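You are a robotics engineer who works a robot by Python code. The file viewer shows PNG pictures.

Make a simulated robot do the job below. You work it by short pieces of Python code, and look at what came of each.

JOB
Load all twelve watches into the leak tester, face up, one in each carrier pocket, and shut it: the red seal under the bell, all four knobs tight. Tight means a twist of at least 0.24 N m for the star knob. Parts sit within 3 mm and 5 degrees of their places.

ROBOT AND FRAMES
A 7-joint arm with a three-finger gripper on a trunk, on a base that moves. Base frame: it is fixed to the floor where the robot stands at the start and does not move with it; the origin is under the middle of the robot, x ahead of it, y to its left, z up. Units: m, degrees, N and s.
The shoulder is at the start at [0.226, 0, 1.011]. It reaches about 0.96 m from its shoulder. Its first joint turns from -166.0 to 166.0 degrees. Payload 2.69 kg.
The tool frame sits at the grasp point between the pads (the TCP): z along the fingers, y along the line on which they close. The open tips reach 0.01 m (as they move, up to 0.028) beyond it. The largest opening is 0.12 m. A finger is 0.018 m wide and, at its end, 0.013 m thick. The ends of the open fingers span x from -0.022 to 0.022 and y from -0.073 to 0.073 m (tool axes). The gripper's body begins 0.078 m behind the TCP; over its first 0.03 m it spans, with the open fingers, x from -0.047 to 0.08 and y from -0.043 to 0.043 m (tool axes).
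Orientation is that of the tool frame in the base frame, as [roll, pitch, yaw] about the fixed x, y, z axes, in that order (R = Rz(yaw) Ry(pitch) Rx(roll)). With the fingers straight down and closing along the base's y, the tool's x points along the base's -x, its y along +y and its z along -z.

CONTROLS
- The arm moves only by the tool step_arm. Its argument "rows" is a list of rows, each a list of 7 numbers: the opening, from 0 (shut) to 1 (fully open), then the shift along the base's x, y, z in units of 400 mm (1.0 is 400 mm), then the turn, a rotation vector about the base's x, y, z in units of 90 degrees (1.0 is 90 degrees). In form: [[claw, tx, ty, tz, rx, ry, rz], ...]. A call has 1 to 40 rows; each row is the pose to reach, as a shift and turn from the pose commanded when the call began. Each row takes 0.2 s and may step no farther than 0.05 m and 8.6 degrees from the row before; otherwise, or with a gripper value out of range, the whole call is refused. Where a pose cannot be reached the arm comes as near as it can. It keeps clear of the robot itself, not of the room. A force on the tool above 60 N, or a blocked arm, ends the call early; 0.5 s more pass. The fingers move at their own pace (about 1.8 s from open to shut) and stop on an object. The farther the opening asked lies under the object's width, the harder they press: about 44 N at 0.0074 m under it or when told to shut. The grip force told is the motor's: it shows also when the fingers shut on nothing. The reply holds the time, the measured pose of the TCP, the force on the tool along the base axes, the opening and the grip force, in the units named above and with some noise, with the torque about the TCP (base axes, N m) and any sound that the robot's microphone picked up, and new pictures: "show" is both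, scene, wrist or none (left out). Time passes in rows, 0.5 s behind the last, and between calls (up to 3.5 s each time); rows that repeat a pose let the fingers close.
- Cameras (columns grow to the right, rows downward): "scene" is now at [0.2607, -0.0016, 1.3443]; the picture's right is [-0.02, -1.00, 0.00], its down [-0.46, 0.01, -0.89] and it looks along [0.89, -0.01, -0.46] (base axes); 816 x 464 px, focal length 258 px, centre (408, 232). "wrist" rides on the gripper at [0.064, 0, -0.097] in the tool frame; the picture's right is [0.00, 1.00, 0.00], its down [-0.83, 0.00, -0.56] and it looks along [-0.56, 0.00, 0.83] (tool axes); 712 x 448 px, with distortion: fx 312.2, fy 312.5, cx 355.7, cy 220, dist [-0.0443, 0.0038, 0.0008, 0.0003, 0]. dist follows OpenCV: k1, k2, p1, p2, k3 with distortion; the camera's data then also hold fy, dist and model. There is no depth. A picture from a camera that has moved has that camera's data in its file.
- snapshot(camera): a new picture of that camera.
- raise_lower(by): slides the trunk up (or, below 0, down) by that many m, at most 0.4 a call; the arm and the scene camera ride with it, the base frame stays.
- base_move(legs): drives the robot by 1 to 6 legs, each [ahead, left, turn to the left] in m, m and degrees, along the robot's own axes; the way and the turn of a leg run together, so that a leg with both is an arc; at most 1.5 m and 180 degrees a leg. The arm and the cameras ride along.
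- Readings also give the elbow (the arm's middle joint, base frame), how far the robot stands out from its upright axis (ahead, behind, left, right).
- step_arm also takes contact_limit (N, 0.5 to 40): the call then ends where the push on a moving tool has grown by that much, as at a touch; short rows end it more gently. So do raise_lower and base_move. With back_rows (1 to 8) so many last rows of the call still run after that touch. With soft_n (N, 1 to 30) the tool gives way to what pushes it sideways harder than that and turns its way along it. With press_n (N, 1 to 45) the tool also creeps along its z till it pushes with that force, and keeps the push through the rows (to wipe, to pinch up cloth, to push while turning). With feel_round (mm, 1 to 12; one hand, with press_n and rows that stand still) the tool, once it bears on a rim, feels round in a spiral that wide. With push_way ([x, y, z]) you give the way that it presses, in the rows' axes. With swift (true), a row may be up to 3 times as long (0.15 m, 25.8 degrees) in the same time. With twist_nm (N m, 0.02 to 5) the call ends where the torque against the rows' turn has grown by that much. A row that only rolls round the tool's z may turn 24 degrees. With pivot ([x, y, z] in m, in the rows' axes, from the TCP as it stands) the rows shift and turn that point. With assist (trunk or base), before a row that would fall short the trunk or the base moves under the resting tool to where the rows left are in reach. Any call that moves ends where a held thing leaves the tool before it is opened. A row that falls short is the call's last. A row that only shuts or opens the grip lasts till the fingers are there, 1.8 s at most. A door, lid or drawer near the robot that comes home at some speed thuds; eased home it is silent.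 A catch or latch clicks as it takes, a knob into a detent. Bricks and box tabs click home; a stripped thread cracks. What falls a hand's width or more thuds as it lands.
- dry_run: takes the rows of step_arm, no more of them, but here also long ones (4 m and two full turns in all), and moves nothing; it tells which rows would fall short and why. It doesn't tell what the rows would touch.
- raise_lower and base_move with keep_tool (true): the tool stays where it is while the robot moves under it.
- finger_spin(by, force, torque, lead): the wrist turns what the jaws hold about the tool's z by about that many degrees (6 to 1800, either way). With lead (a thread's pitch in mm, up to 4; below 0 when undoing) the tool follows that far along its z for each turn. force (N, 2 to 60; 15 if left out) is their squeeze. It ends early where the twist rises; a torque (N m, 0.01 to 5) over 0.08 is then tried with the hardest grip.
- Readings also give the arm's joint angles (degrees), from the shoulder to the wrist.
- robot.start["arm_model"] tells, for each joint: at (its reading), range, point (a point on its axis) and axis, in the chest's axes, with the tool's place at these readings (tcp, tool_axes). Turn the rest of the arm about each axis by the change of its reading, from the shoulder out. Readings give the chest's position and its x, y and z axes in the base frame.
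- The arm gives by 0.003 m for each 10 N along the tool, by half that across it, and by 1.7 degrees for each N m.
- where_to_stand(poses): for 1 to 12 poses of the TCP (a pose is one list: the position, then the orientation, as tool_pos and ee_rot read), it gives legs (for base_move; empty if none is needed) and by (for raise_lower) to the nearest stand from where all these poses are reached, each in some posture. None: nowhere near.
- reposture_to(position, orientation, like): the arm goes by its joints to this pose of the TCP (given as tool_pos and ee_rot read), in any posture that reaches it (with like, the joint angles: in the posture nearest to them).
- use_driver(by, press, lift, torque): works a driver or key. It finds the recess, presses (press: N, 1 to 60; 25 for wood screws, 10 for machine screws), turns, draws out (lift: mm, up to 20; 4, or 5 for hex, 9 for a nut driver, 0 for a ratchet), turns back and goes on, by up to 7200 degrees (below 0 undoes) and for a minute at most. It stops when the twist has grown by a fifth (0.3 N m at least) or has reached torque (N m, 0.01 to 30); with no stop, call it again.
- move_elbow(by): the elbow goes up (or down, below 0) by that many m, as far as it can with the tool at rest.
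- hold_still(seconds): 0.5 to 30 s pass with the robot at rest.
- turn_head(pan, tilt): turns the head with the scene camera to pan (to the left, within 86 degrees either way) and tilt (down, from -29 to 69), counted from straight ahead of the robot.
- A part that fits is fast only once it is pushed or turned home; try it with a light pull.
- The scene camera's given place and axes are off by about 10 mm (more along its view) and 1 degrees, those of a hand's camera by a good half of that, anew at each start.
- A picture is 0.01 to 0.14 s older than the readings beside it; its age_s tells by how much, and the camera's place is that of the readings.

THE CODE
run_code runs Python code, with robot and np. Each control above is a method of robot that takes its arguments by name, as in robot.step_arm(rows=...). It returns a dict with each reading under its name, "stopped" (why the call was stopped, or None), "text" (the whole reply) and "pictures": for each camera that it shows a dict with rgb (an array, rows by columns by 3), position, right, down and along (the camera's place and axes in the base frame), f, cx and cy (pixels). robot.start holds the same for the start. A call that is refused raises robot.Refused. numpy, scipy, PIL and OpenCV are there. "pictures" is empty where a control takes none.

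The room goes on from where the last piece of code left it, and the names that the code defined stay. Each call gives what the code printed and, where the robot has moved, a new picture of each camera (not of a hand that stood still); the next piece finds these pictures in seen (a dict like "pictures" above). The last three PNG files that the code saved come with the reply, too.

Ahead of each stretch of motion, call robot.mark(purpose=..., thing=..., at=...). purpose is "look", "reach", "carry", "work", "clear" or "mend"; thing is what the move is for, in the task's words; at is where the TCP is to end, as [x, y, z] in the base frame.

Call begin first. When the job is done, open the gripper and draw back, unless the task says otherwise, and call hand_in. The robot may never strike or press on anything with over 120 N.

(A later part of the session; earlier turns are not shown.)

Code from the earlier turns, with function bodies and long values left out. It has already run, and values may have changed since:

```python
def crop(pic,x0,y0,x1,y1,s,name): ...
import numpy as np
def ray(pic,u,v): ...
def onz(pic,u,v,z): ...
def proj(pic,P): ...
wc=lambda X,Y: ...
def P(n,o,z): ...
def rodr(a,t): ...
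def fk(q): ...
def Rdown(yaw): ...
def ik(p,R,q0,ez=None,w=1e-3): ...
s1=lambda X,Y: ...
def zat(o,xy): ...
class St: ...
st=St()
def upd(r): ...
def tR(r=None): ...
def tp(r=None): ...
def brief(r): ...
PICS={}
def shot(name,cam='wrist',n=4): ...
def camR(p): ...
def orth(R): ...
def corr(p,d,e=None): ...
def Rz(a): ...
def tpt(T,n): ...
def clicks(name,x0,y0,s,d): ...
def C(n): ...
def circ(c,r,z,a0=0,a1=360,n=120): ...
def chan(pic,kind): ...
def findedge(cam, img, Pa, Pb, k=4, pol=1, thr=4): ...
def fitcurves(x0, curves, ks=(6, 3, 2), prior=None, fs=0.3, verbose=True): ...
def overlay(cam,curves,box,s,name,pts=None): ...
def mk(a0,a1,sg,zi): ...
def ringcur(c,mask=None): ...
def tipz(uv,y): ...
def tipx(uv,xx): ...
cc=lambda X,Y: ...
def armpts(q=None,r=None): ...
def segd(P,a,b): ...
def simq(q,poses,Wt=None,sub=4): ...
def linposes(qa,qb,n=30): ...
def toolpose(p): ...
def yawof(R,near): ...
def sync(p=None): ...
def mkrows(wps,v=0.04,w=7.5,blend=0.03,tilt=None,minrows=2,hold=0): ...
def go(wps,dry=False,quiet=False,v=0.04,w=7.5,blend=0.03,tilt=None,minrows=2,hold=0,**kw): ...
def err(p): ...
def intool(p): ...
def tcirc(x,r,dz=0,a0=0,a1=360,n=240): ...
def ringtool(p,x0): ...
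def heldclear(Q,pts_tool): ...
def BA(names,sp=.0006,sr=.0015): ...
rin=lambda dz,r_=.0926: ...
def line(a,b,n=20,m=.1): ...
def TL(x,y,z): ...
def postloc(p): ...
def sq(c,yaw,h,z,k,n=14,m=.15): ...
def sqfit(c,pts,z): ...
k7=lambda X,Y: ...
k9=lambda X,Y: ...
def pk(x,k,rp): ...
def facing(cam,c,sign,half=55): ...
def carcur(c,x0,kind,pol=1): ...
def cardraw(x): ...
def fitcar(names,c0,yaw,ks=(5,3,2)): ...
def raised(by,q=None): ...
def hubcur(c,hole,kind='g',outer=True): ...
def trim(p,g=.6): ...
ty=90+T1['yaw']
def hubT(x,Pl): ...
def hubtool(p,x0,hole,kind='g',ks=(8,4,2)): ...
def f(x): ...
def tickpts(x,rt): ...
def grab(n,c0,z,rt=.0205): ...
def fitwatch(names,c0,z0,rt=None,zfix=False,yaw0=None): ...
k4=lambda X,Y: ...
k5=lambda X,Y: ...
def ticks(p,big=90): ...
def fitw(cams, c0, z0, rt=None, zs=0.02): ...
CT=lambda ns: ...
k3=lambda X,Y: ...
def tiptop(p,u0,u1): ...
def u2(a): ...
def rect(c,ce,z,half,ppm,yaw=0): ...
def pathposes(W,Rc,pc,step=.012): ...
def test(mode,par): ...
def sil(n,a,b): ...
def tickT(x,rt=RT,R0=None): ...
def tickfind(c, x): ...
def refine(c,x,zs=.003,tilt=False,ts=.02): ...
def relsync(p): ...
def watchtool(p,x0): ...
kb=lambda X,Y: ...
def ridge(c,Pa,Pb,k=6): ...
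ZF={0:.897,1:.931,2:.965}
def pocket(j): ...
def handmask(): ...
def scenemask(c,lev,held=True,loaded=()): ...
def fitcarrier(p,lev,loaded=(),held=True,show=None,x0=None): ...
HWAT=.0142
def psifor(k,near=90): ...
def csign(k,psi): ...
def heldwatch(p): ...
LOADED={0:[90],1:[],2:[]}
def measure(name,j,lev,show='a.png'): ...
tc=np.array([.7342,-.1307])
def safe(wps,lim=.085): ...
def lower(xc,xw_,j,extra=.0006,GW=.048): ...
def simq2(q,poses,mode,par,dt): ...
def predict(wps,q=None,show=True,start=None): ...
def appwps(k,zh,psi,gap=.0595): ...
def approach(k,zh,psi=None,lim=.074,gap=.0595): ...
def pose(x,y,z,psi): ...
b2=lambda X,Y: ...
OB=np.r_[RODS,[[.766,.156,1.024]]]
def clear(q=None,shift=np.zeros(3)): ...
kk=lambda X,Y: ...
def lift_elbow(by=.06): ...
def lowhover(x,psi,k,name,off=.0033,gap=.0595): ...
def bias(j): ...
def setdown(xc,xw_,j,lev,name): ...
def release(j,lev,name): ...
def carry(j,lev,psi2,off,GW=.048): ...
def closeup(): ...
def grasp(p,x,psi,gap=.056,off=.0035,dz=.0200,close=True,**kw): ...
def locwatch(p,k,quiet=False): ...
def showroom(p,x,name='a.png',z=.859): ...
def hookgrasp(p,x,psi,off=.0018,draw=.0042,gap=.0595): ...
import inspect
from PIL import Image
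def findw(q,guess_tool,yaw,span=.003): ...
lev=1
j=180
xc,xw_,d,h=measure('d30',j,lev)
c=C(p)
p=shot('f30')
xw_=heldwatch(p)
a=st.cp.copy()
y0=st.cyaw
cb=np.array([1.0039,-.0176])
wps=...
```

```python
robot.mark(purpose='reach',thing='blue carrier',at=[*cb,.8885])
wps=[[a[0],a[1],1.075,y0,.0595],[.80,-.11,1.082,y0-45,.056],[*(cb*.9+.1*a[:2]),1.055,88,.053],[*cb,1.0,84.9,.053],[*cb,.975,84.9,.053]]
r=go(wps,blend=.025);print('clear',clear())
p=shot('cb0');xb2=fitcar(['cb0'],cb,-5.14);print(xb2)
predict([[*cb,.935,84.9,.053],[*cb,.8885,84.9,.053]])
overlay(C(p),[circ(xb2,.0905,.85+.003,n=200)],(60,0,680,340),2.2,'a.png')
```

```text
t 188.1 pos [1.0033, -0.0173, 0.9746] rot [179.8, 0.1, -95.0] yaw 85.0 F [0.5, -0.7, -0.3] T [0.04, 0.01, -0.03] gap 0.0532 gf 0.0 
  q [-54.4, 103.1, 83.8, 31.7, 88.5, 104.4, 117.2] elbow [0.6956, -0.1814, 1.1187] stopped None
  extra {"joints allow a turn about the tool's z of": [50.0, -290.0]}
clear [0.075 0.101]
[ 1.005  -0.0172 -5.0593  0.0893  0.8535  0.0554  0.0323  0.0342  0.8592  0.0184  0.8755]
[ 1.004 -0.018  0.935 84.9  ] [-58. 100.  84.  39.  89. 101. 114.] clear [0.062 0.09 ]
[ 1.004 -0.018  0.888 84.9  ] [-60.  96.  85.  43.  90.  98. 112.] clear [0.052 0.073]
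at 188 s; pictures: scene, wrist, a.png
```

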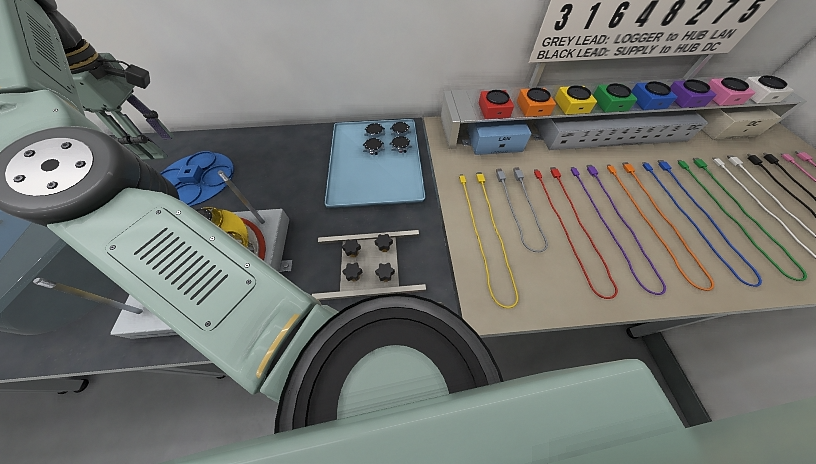

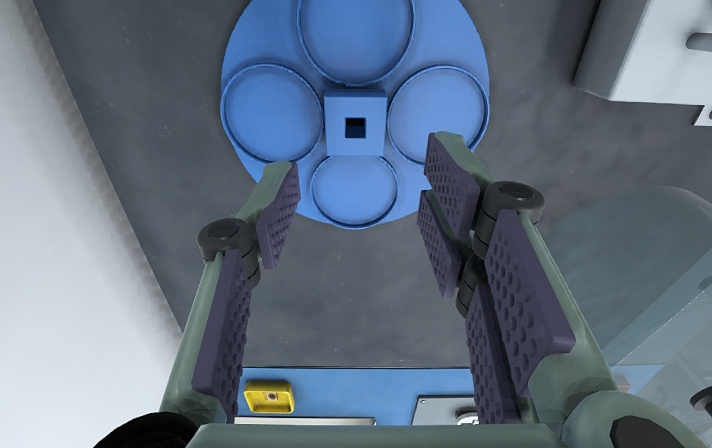

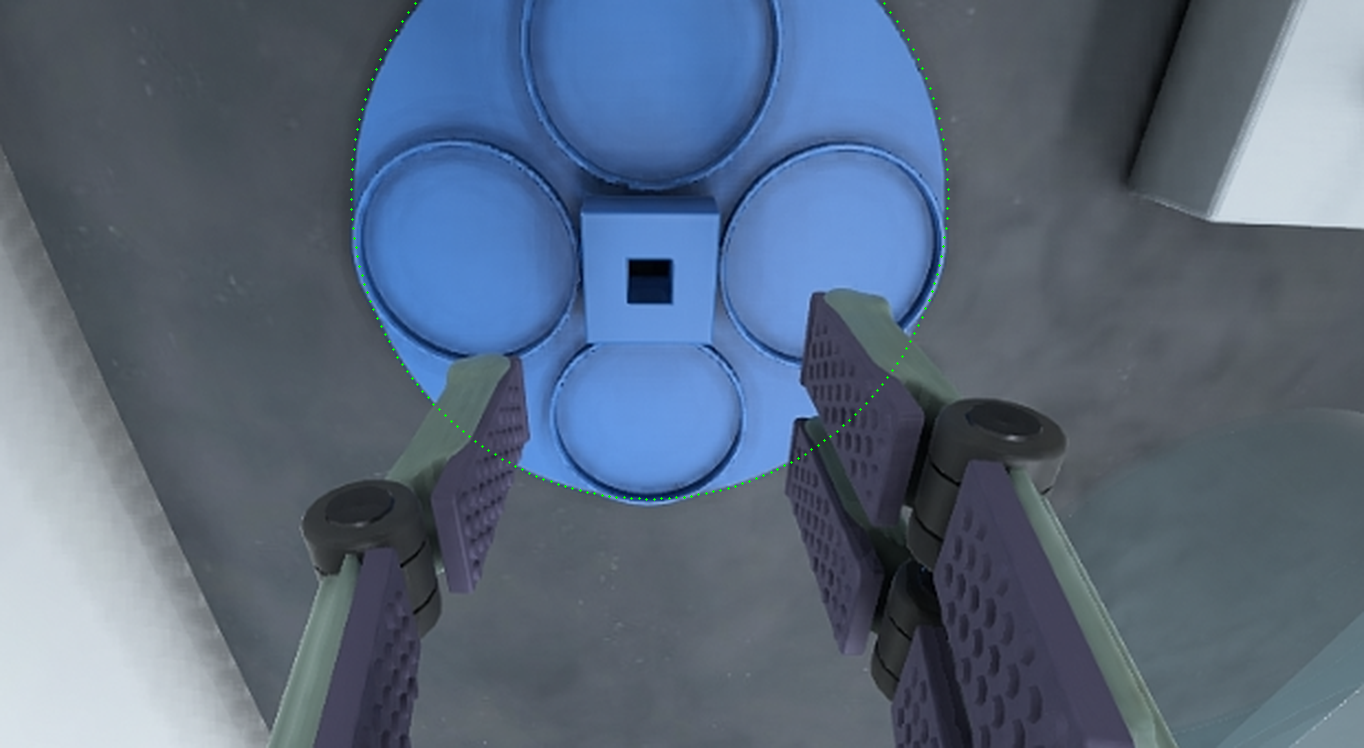

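```python
lift_elbow(.07)
p=shot('cb1');xb2=fitcar(['cb1'],cb,-5.14);print(xb2);relsync(p);print(st.cp)
predict([[*cb,.935,84.9,.053],[*cb,.8885,84.9,.053]])
```

```text
elbow [0.7032, -0.2158, 1.1748] q [-46.9, 117.7, 146.9, 31.5, 29.0, 90.7, 125.6] clear [0.148 0.176]
[ 1.005  -0.0174 -5.0847  0.0892  0.8534  0.0552  0.0326  0.034   0.8594  0.0183  0.8756]
[ 1.0034 -0.0159  0.9726]
[ 1.004 -0.018  0.935 84.9  ] [-49. 117. 146.  38.  30.  85. 124.] clear [0.145 0.165]
[ 1.004 -0.018  0.888 84.9  ] [-50. 116. 146.  43.  31.  79. 122.] clear [0.136 0.135]
at 190 s; pictures: scene, wrist
```

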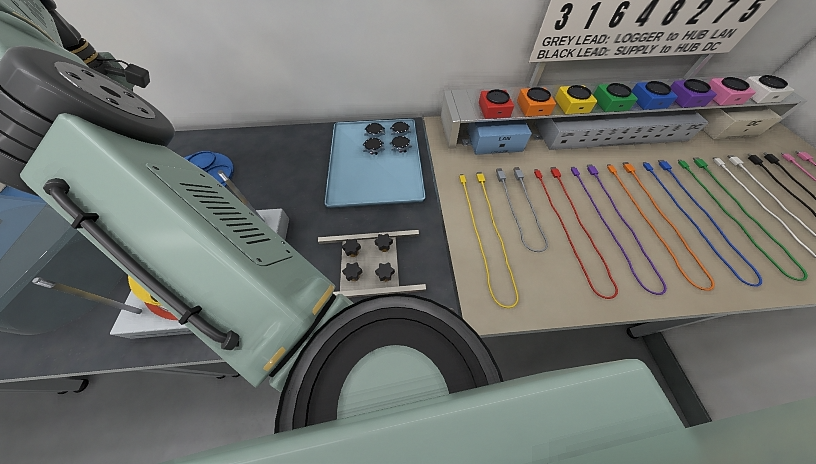

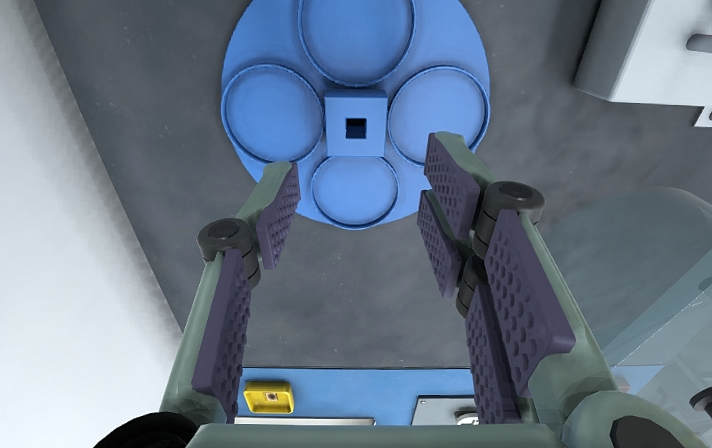

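```python
g=xb2[:2];psi=xb2[2]+90
r=go([[*g,.93,psi,.053],[*g,.8888,psi,.053]],v=.025,blend=.01,hold=0);print(clear())
p=shot('cb2')
c,xh=hubtool(p,np.array([0,0,.0133,0,0,0,.00635]),.00635,kind='blue')
overlay(c,[hubT(xh,np.concatenate([sq([0,0],0,xh[6],0,k_) for k_ in range(4)])),hubT(xh,circ([0,0],.0905,.022,n=200))],(60,0,680,340),2.2,'a.png')
```

```text
t 191.3 pos [1.0071, -0.0207, 0.8908] rot [179.9, 0.1, -95.4] yaw 84.6 F [-0.1, 0.2, 0.7] T [0.03, 0.0, 0.01] gap 0.0532 gf 0.1 
  q [-53.6, 112.9, 132.5, 43.3, 43.5, 81.8, 118.7] elbow [0.6865, -0.1868, 1.1518] stopped None
  extra {"joints allow a turn about the tool's z of": [50.0, -290.0]}
[0.122 0.127]
n [14, 14, 14, 14, 14, 12, 12, 0, 0, 15, 24] med res 0.06
hub in tool [-3.3161  1.1027 15.7776] [0.2021 0.26   0.2457] 12.826231361005103
at 191 s; pictures: scene, wrist, a.png
```

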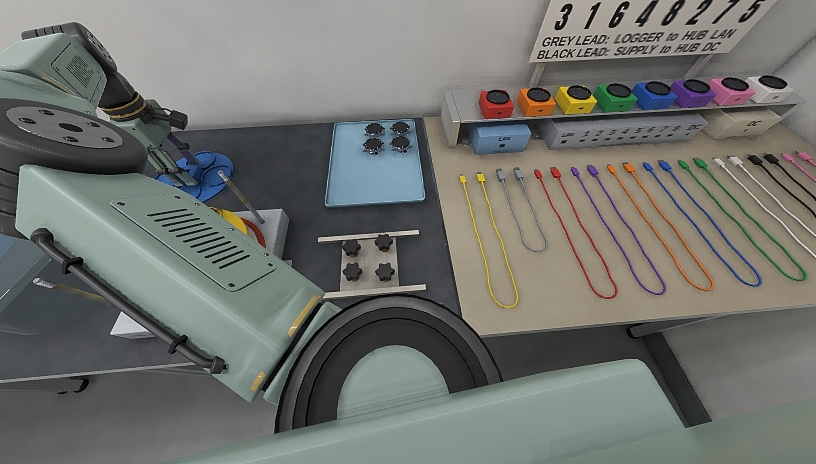

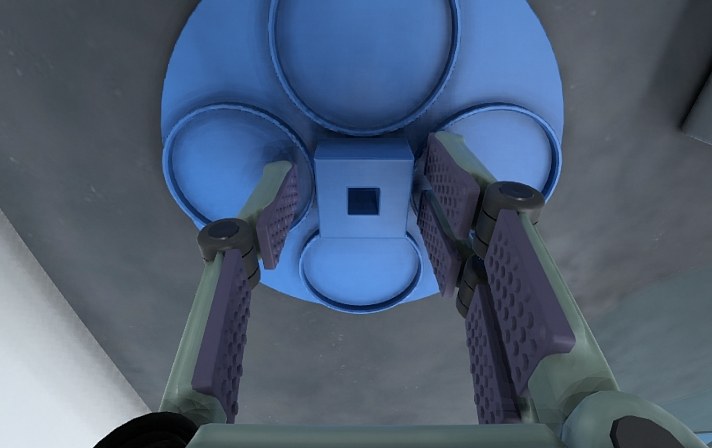

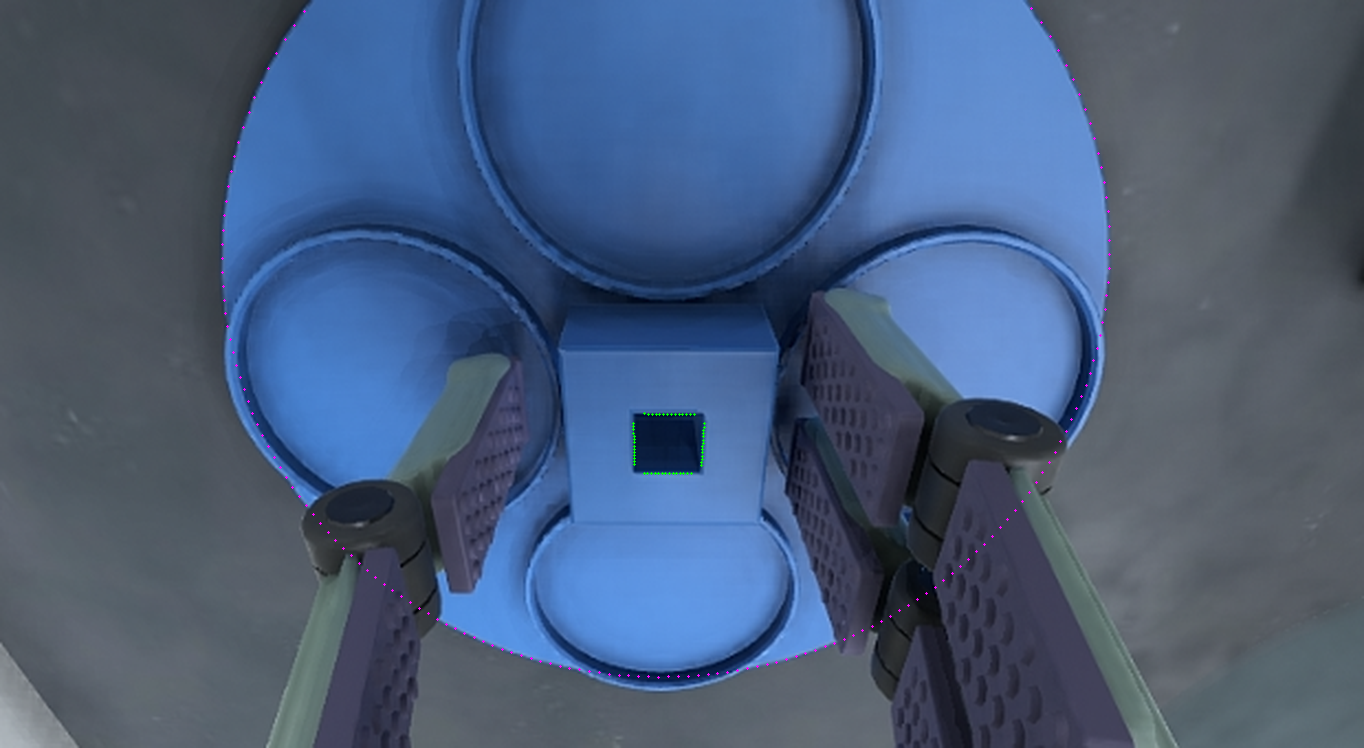

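```python
relsync(p);a=st.cp+st.cR@(np.array([xh[0],xh[1],xh[2]-.0138]))*.95
r=go([[*a,st.cyaw,.053]],v=.004,quiet=True)
r=go([[*st.cp,st.cyaw,0.]],minrows=1,hold=1)
p=shot('cb3');c,xh=hubtool(p,np.array([0,0,.0138,0,0,0,.0064]),.0064,kind='blue')
a=st.cp.copy();y0=st.cyaw
wps=[[a[0],a[1],1.0,y0,0],[a[0]-.02,a[1]-.01,1.087,y0,0],[*tc,1.087,ty,0],[*tc,1.045,ty,0]]
predict(wps);go(wps,dry=True)
```

```text
t 193.4 pos [1.004, -0.0164, 0.8897] rot [179.9, 0.1, -95.5] yaw 84.5 F [0.6, -1.0, -0.3] T [0.09, -0.02, -0.04] gap 0.0376 gf 44.2 
  q [-55.1, 111.1, 127.0, 42.7, 48.6, 83.4, 118.0] elbow [0.6829, -0.1782, 1.1423] stopped None
  extra {'mean force': [0.11, 0.04, 0.28], "joints allow a turn about the tool's z of": [50.0, -290.0]}
n [14, 14, 14, 14, 14, 11, 9, 4, 24, 10, 13] med res 0.14
hub in tool [ 0.3596  0.2523 14.4225] [0.2175 0.2757 1.9582] 12.897037833953165
[ 1.005 -0.016  1.    84.727] [-48. 113. 125.  22.  50.  99. 125.] clear [0.116 0.127]
[ 0.985 -0.026  1.087 84.727] [-74. 124.  64.  71.  89.  96. 101.] clear [0.129 0.155]
[ 0.734 -0.131  1.087 84.639] [-110.  119.   67.  102.   56.  103.   93.] clear [0.162 0.193]
[ 0.734 -0.131  1.045 84.639] [-110.  116.   69.  107.   59.  100.   91.] clear [0.265 0.235]
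15 rows; dry: every row is in reach
at 193 s; pictures: scene, wrist
```

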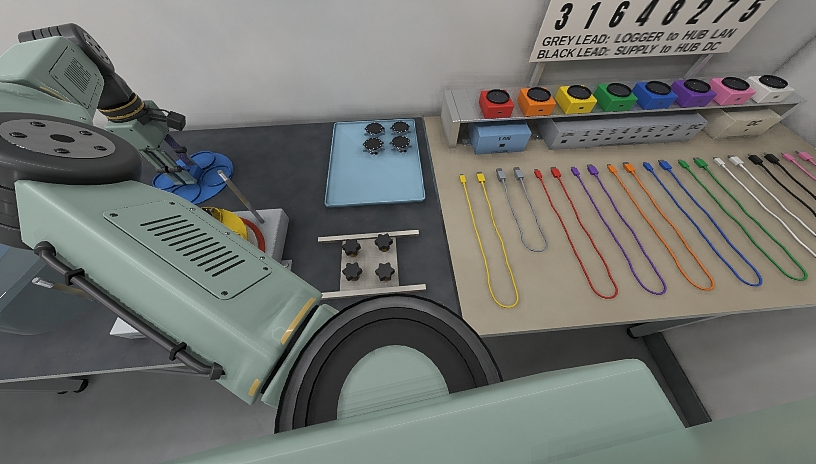

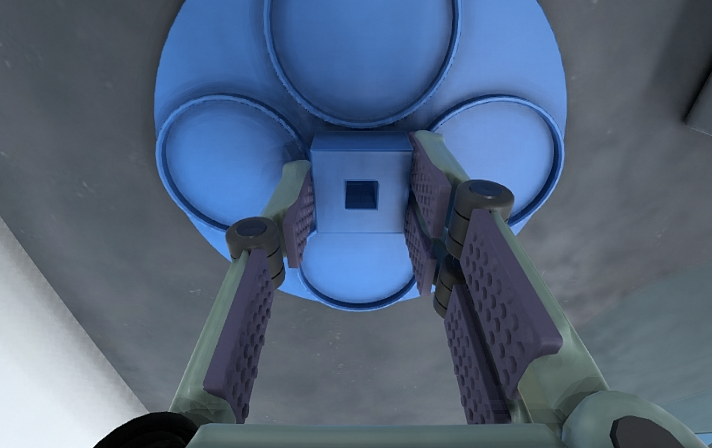

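```python
robot.mark(purpose='carry',thing='blue carrier',at=[*tc,1.002])
wps=[[a[0],a[1],1.0,y0,0],[a[0]-.02,a[1]-.01,1.088,y0,0],[*tc,1.088,ty,0],[*tc,1.042,ty,0]]
r=go(wps,blend=.02);print(clear())
p=shot('cb4');c,xh=hubtool(p,np.array([0,0,.0144,0,0,0,.0064]),.0064,kind='blue')
overlay(c,[hubT(xh,np.concatenate([sq([0,0],0,xh[6],0,k_) for k_ in range(4)])),hubT(xh,circ([0,0],.0905,.022,n=200))],(60,0,680,340),2.2,'a.png')
crop(p,300,120,420,240,8,'b.png')
```

```text
t 198.0 pos [0.7338, -0.1313, 1.043] rot [180.0, 0.1, -95.4] yaw 84.6 F [0.1, 0.7, -1.4] T [-0.03, -0.01, -0.02] gap 0.0376 gf 44.2 
  q [-107.4, 108.3, 65.3, 108.0, 64.1, 106.3, 87.5] elbow [0.3923, -0.1164, 1.1613] stopped None
  extra {"joints allow a turn about the tool's z of": [80.0, -10.0]}
[0.253 0.219]
n [14, 14, 14, 14, 14, 11, 9, 4, 24, 10, 14] med res 0.12
hub in tool [ 0.323   0.2125 14.4107] [0.1643 0.2898 1.4918] 13.082874050137349
at 198 s; pictures: scene, wrist, a.png, b.png
```

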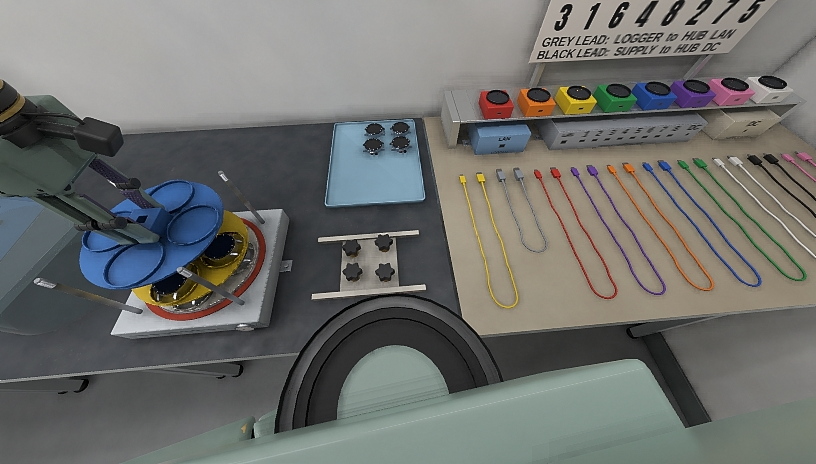

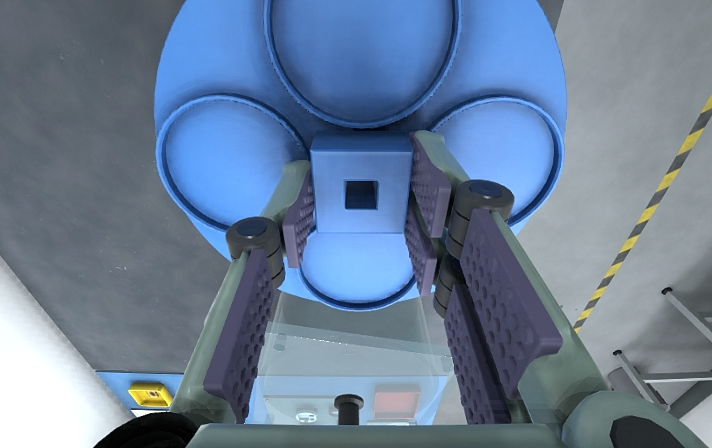

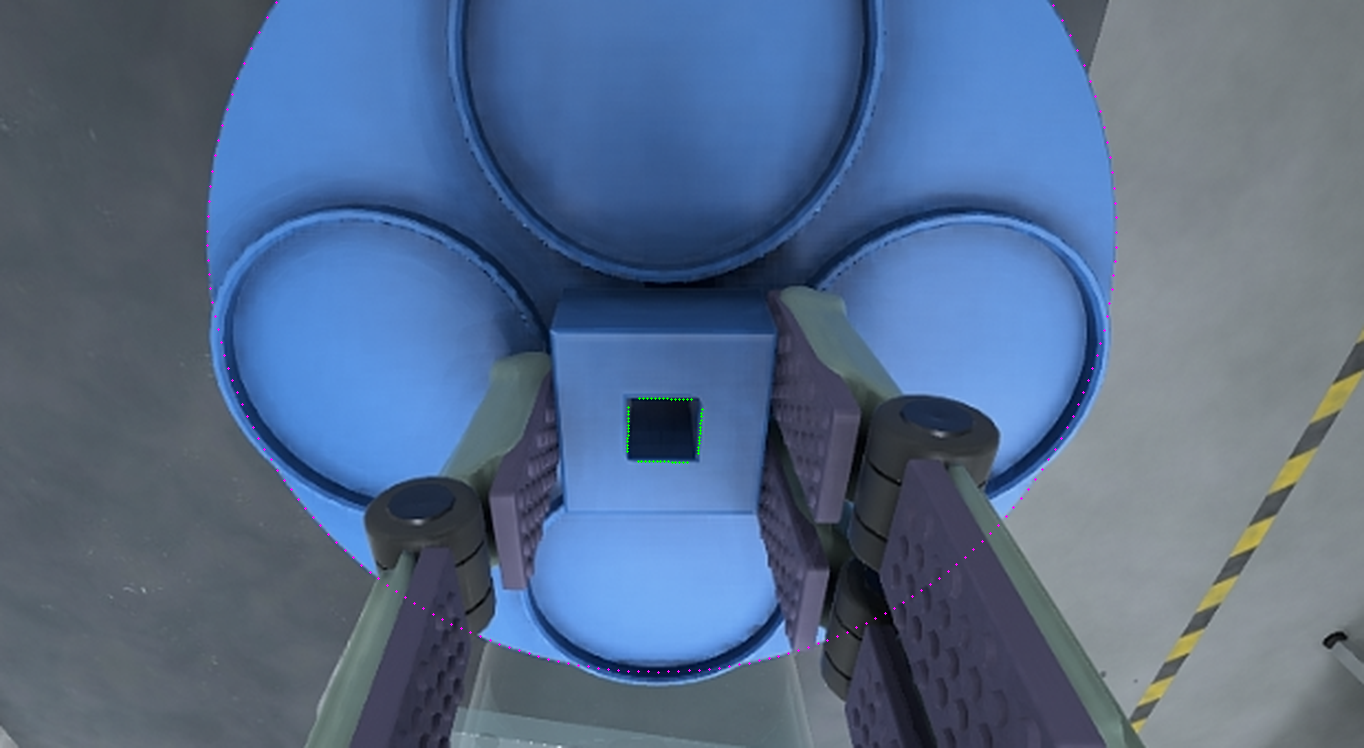

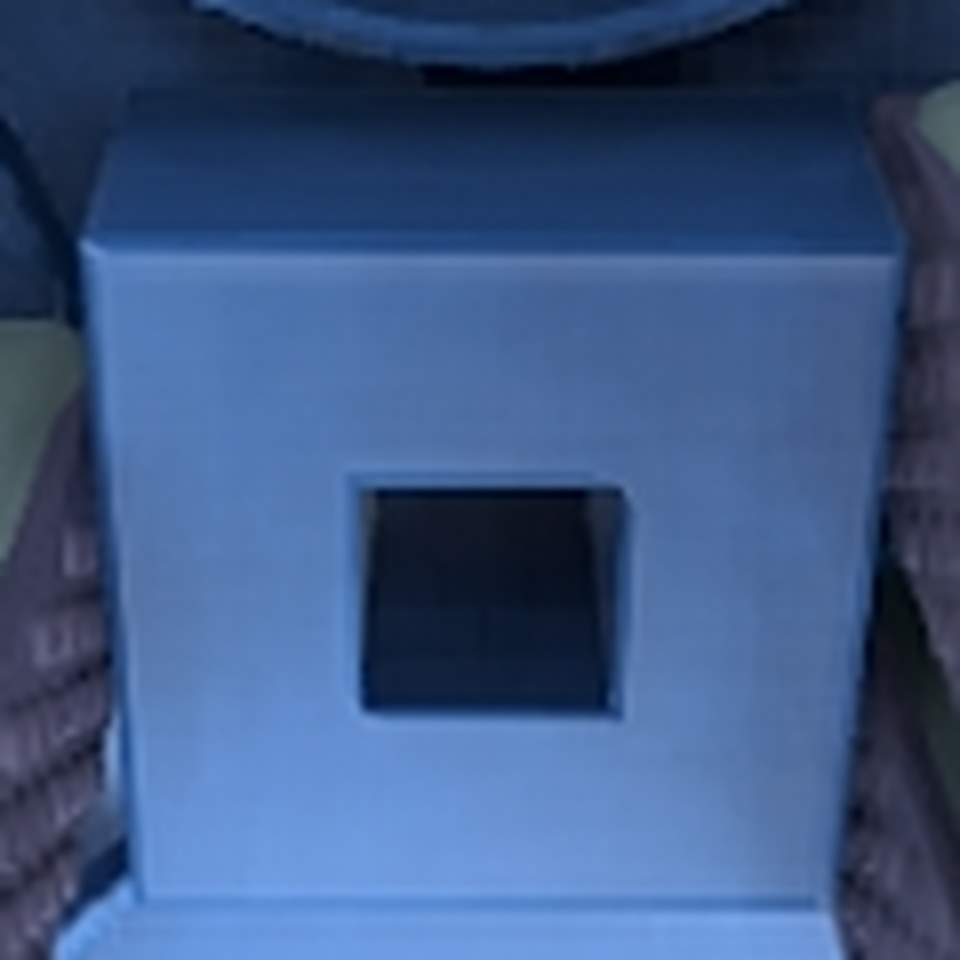

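```python
for n in ['w14','w15','w16','w17','w20','w21','w22','w23','w24','w25','w26','w27','cb4']:
    q=PICS[n];t,R=toolpose(q);print(n,t.round(4),'yaw %.2f'%yawof(R,80),R[:,2].round(4),q.get('gap'),q.get('base'))
W=Image.new('RGB',(1424,896))
for i,n in enumerate(['w23','w24','w25','w26']): W.paste(Image.fromarray(PICS[n]['rgb']),(712*(i%2),448*(i//2)))
W.save('a.png');Image.fromarray(PICS['cb4']['rgb']).resize((1424,896),Image.LANCZOS).save('b.png')
s=shot('scb4','scene');crop(s,20,150,310,350,5,'c.png')
```

```text
w14 [ 1.0099 -0.2167  0.8874] yaw 100.10 [-0.0015 -0.0014 -1.    ] 0.0496 [0.2461, -0.3705, -0.6]
w15 [ 0.734  -0.1301  1.0392] yaw 84.60 [-0.0026 -0.0049 -1.    ] 0.038 [0.2461, -0.3705, -0.6]
w16 [ 0.7314 -0.1312  0.9697] yaw 84.60 [-0.0027 -0.0073 -1.    ] 0.038 [0.2461, -0.3705, -0.6]
w17 [ 0.7345 -0.1297  0.9331] yaw 84.67 [-0.001  0.001 -1.   ] 0.038 [0.2461, -0.3705, -0.6]
w20 [ 0.9496 -0.1897  1.069 ] yaw 78.62 [-0.0043 -0.002  -1.    ] 0.0595 [0.2461, -0.3705, -0.6]
w21 [0.9182 0.1905 1.0683] yaw 79.14 [-0.0045 -0.0003 -1.    ] 0.0595 [0.2222, 0.0018, 0.3]
w22 [1.0474 0.1722 0.8882] yaw 78.68 [-0.0015  0.001  -1.    ] 0.0527 [0.2222, 0.0021, 0.3]
w23 [ 0.7349 -0.1289  1.0403] yaw 85.00 [-0.001   0.0014 -1.    ] 0.038 [0.2222, 0.0021, 0.3]
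w24 [ 0.7342 -0.1335  1.0042] yaw 84.42 [-0.0006 -0.0002 -1.    ] 0.038 [0.2222, 0.0021, 0.3]
w25 [ 0.7332 -0.1313  0.9682] yaw 84.57 [-0.0023 -0.0001 -1.    ] 0.038 [0.2222, 0.0021, 0.3]
w26 [ 0.9285 -0.0301  1.0729] yaw 77.16 [ 0.0005 -0.004  -1.    ] 0.0589 [0.2222, 0.0021, 0.3]
w27 [ 0.9449 -0.4769  1.0732] yaw 77.04 [ 0.0008 -0.0032 -1.    ] 0.0589 [0.238, -0.4498, 0.4]
cb4 [ 0.7327 -0.1307  1.0428] yaw 84.61 [ 0.0001  0.0024 -1.    ] 0.0376 [0.2381, -0.4501, 0.4]
at 198 s; pictures: a.png, b.png, c.png
```

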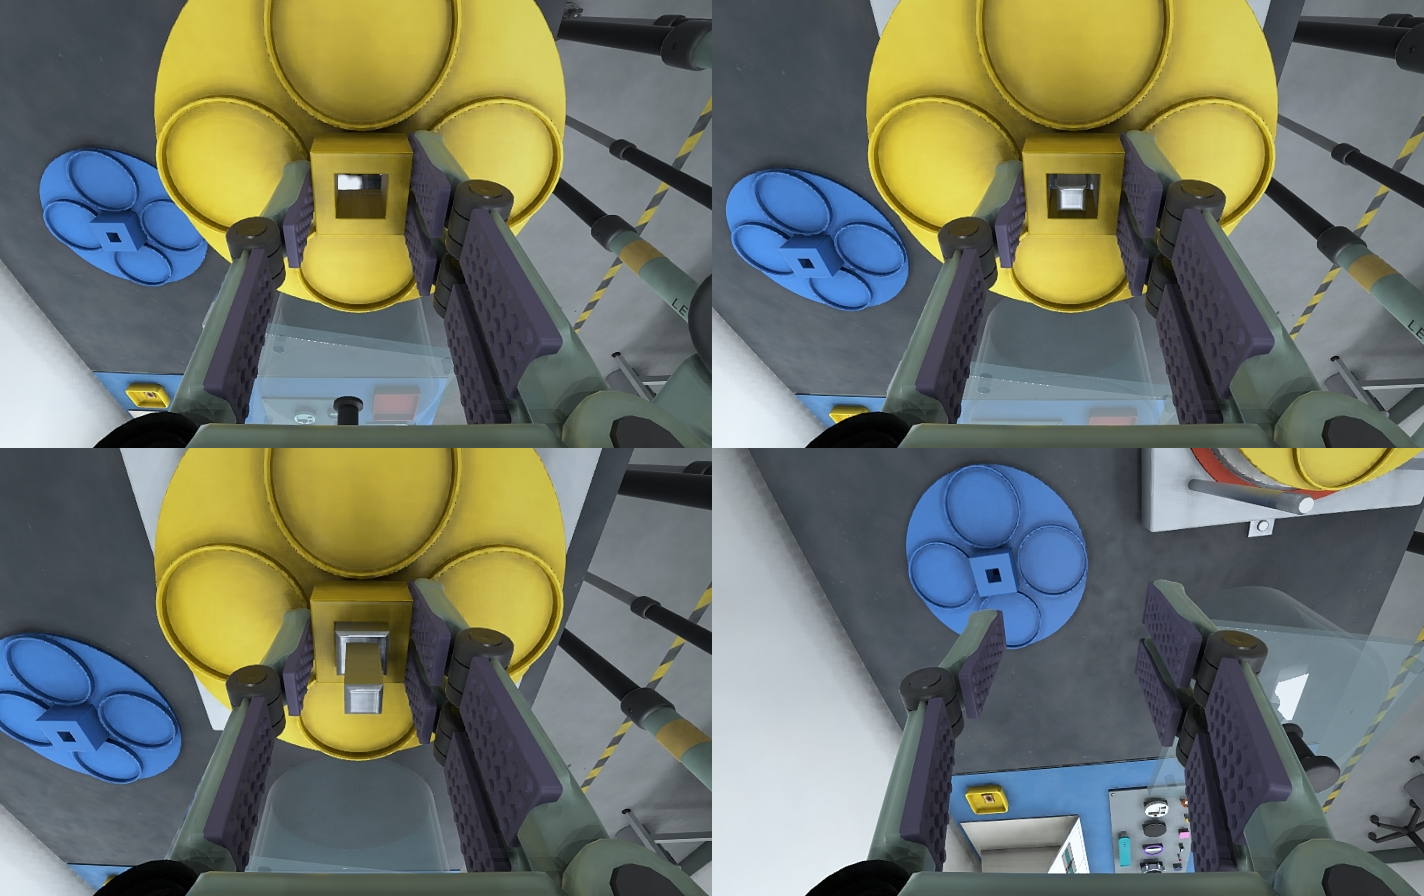

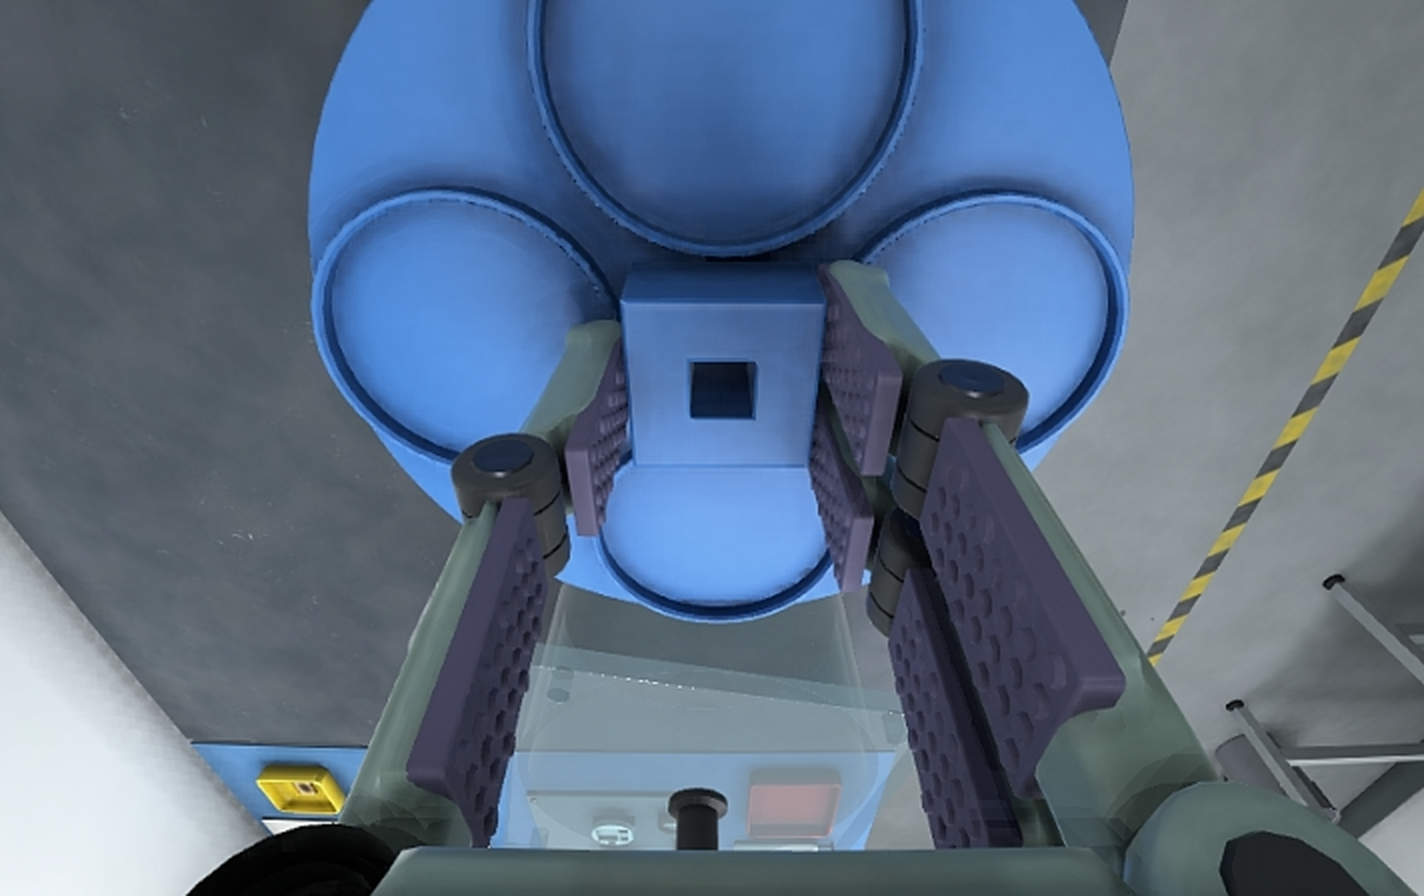

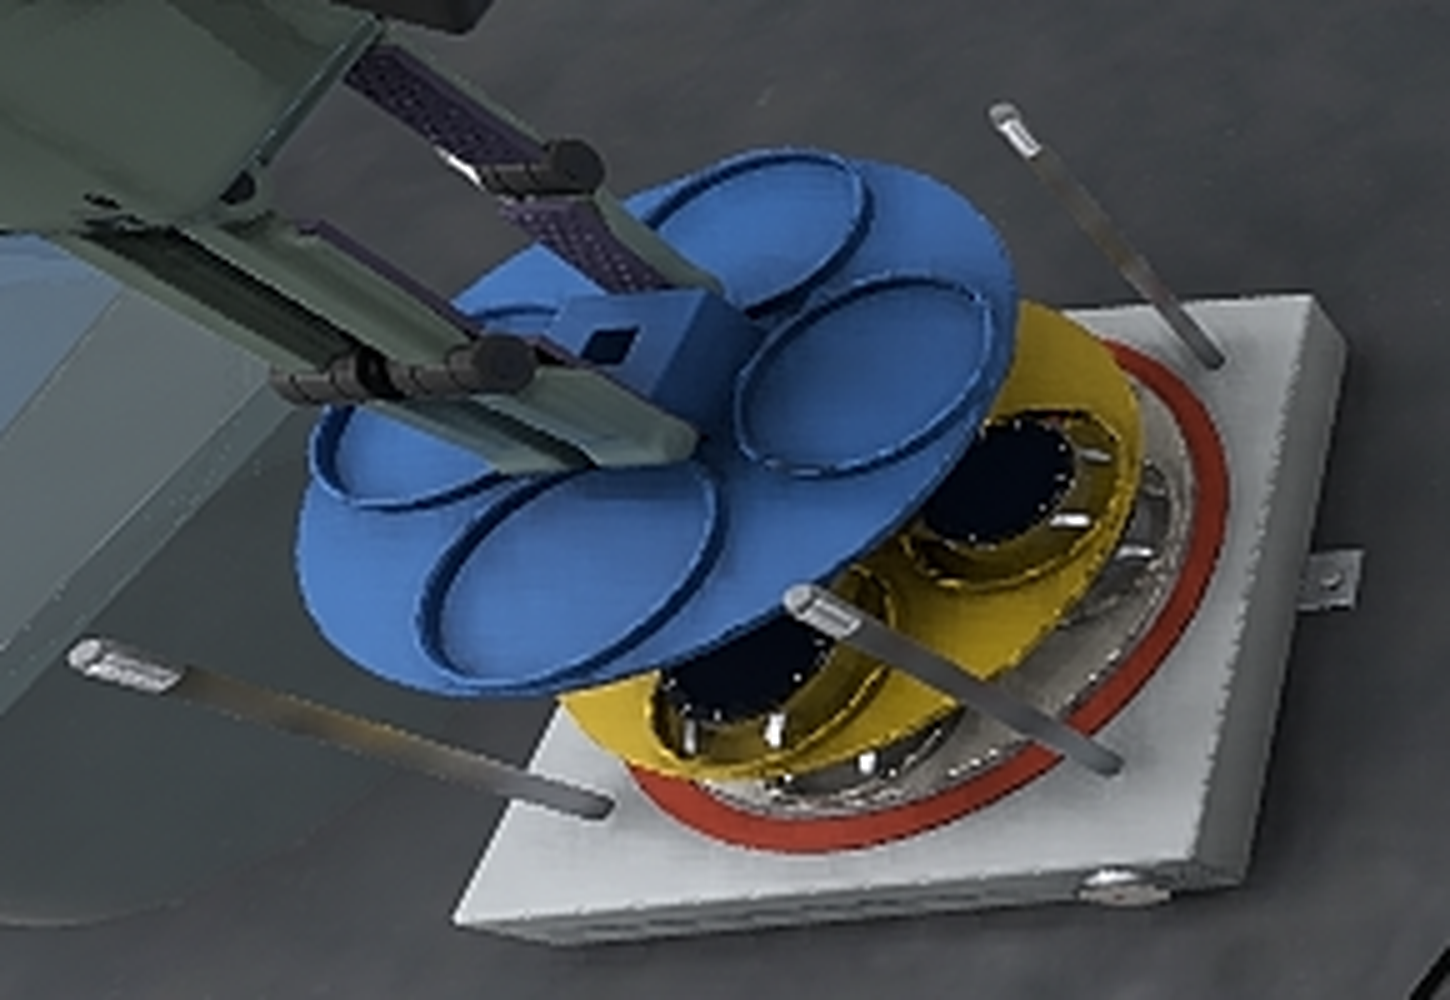

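```python
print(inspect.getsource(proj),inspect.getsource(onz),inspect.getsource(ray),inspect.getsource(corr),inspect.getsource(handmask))
W=Image.new('RGB',(1424,1792))
for i,n in enumerate(['w23','w24']): W.paste(Image.fromarray(PICS[n]['rgb']).resize((1424,896),Image.LANCZOS),(0,896*i))
W.save('a.png');crop(PICS['w24'],320,160,400,230,12,'b.png');crop(PICS['w25'],320,160,410,280,9,'c.png')
```

```text
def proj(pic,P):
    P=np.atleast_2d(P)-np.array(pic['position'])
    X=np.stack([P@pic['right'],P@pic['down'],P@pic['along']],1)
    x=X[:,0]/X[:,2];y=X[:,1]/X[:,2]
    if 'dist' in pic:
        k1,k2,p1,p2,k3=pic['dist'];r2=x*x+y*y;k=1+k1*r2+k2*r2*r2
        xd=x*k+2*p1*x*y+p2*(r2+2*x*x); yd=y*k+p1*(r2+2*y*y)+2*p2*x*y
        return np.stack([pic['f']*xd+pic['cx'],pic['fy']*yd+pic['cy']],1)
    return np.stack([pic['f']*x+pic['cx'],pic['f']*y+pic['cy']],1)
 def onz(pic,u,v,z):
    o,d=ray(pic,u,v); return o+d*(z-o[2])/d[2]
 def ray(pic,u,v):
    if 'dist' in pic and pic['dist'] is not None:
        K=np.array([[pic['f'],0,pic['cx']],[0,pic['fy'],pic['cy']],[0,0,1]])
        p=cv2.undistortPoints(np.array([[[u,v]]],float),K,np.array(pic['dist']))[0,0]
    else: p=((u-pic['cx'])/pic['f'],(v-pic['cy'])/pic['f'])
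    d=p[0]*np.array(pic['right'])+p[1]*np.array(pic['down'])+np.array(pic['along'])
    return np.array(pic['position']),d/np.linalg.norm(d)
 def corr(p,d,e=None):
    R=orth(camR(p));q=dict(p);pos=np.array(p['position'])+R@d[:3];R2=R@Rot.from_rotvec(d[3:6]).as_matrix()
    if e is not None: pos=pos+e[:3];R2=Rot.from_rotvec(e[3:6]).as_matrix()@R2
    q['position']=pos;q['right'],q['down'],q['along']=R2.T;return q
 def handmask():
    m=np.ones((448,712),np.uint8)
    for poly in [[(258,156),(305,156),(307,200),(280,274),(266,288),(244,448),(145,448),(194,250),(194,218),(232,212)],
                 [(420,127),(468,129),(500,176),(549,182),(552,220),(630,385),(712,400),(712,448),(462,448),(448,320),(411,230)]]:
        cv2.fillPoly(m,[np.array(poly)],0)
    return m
at 198 s; pictures: a.png, b.png, c.png
```

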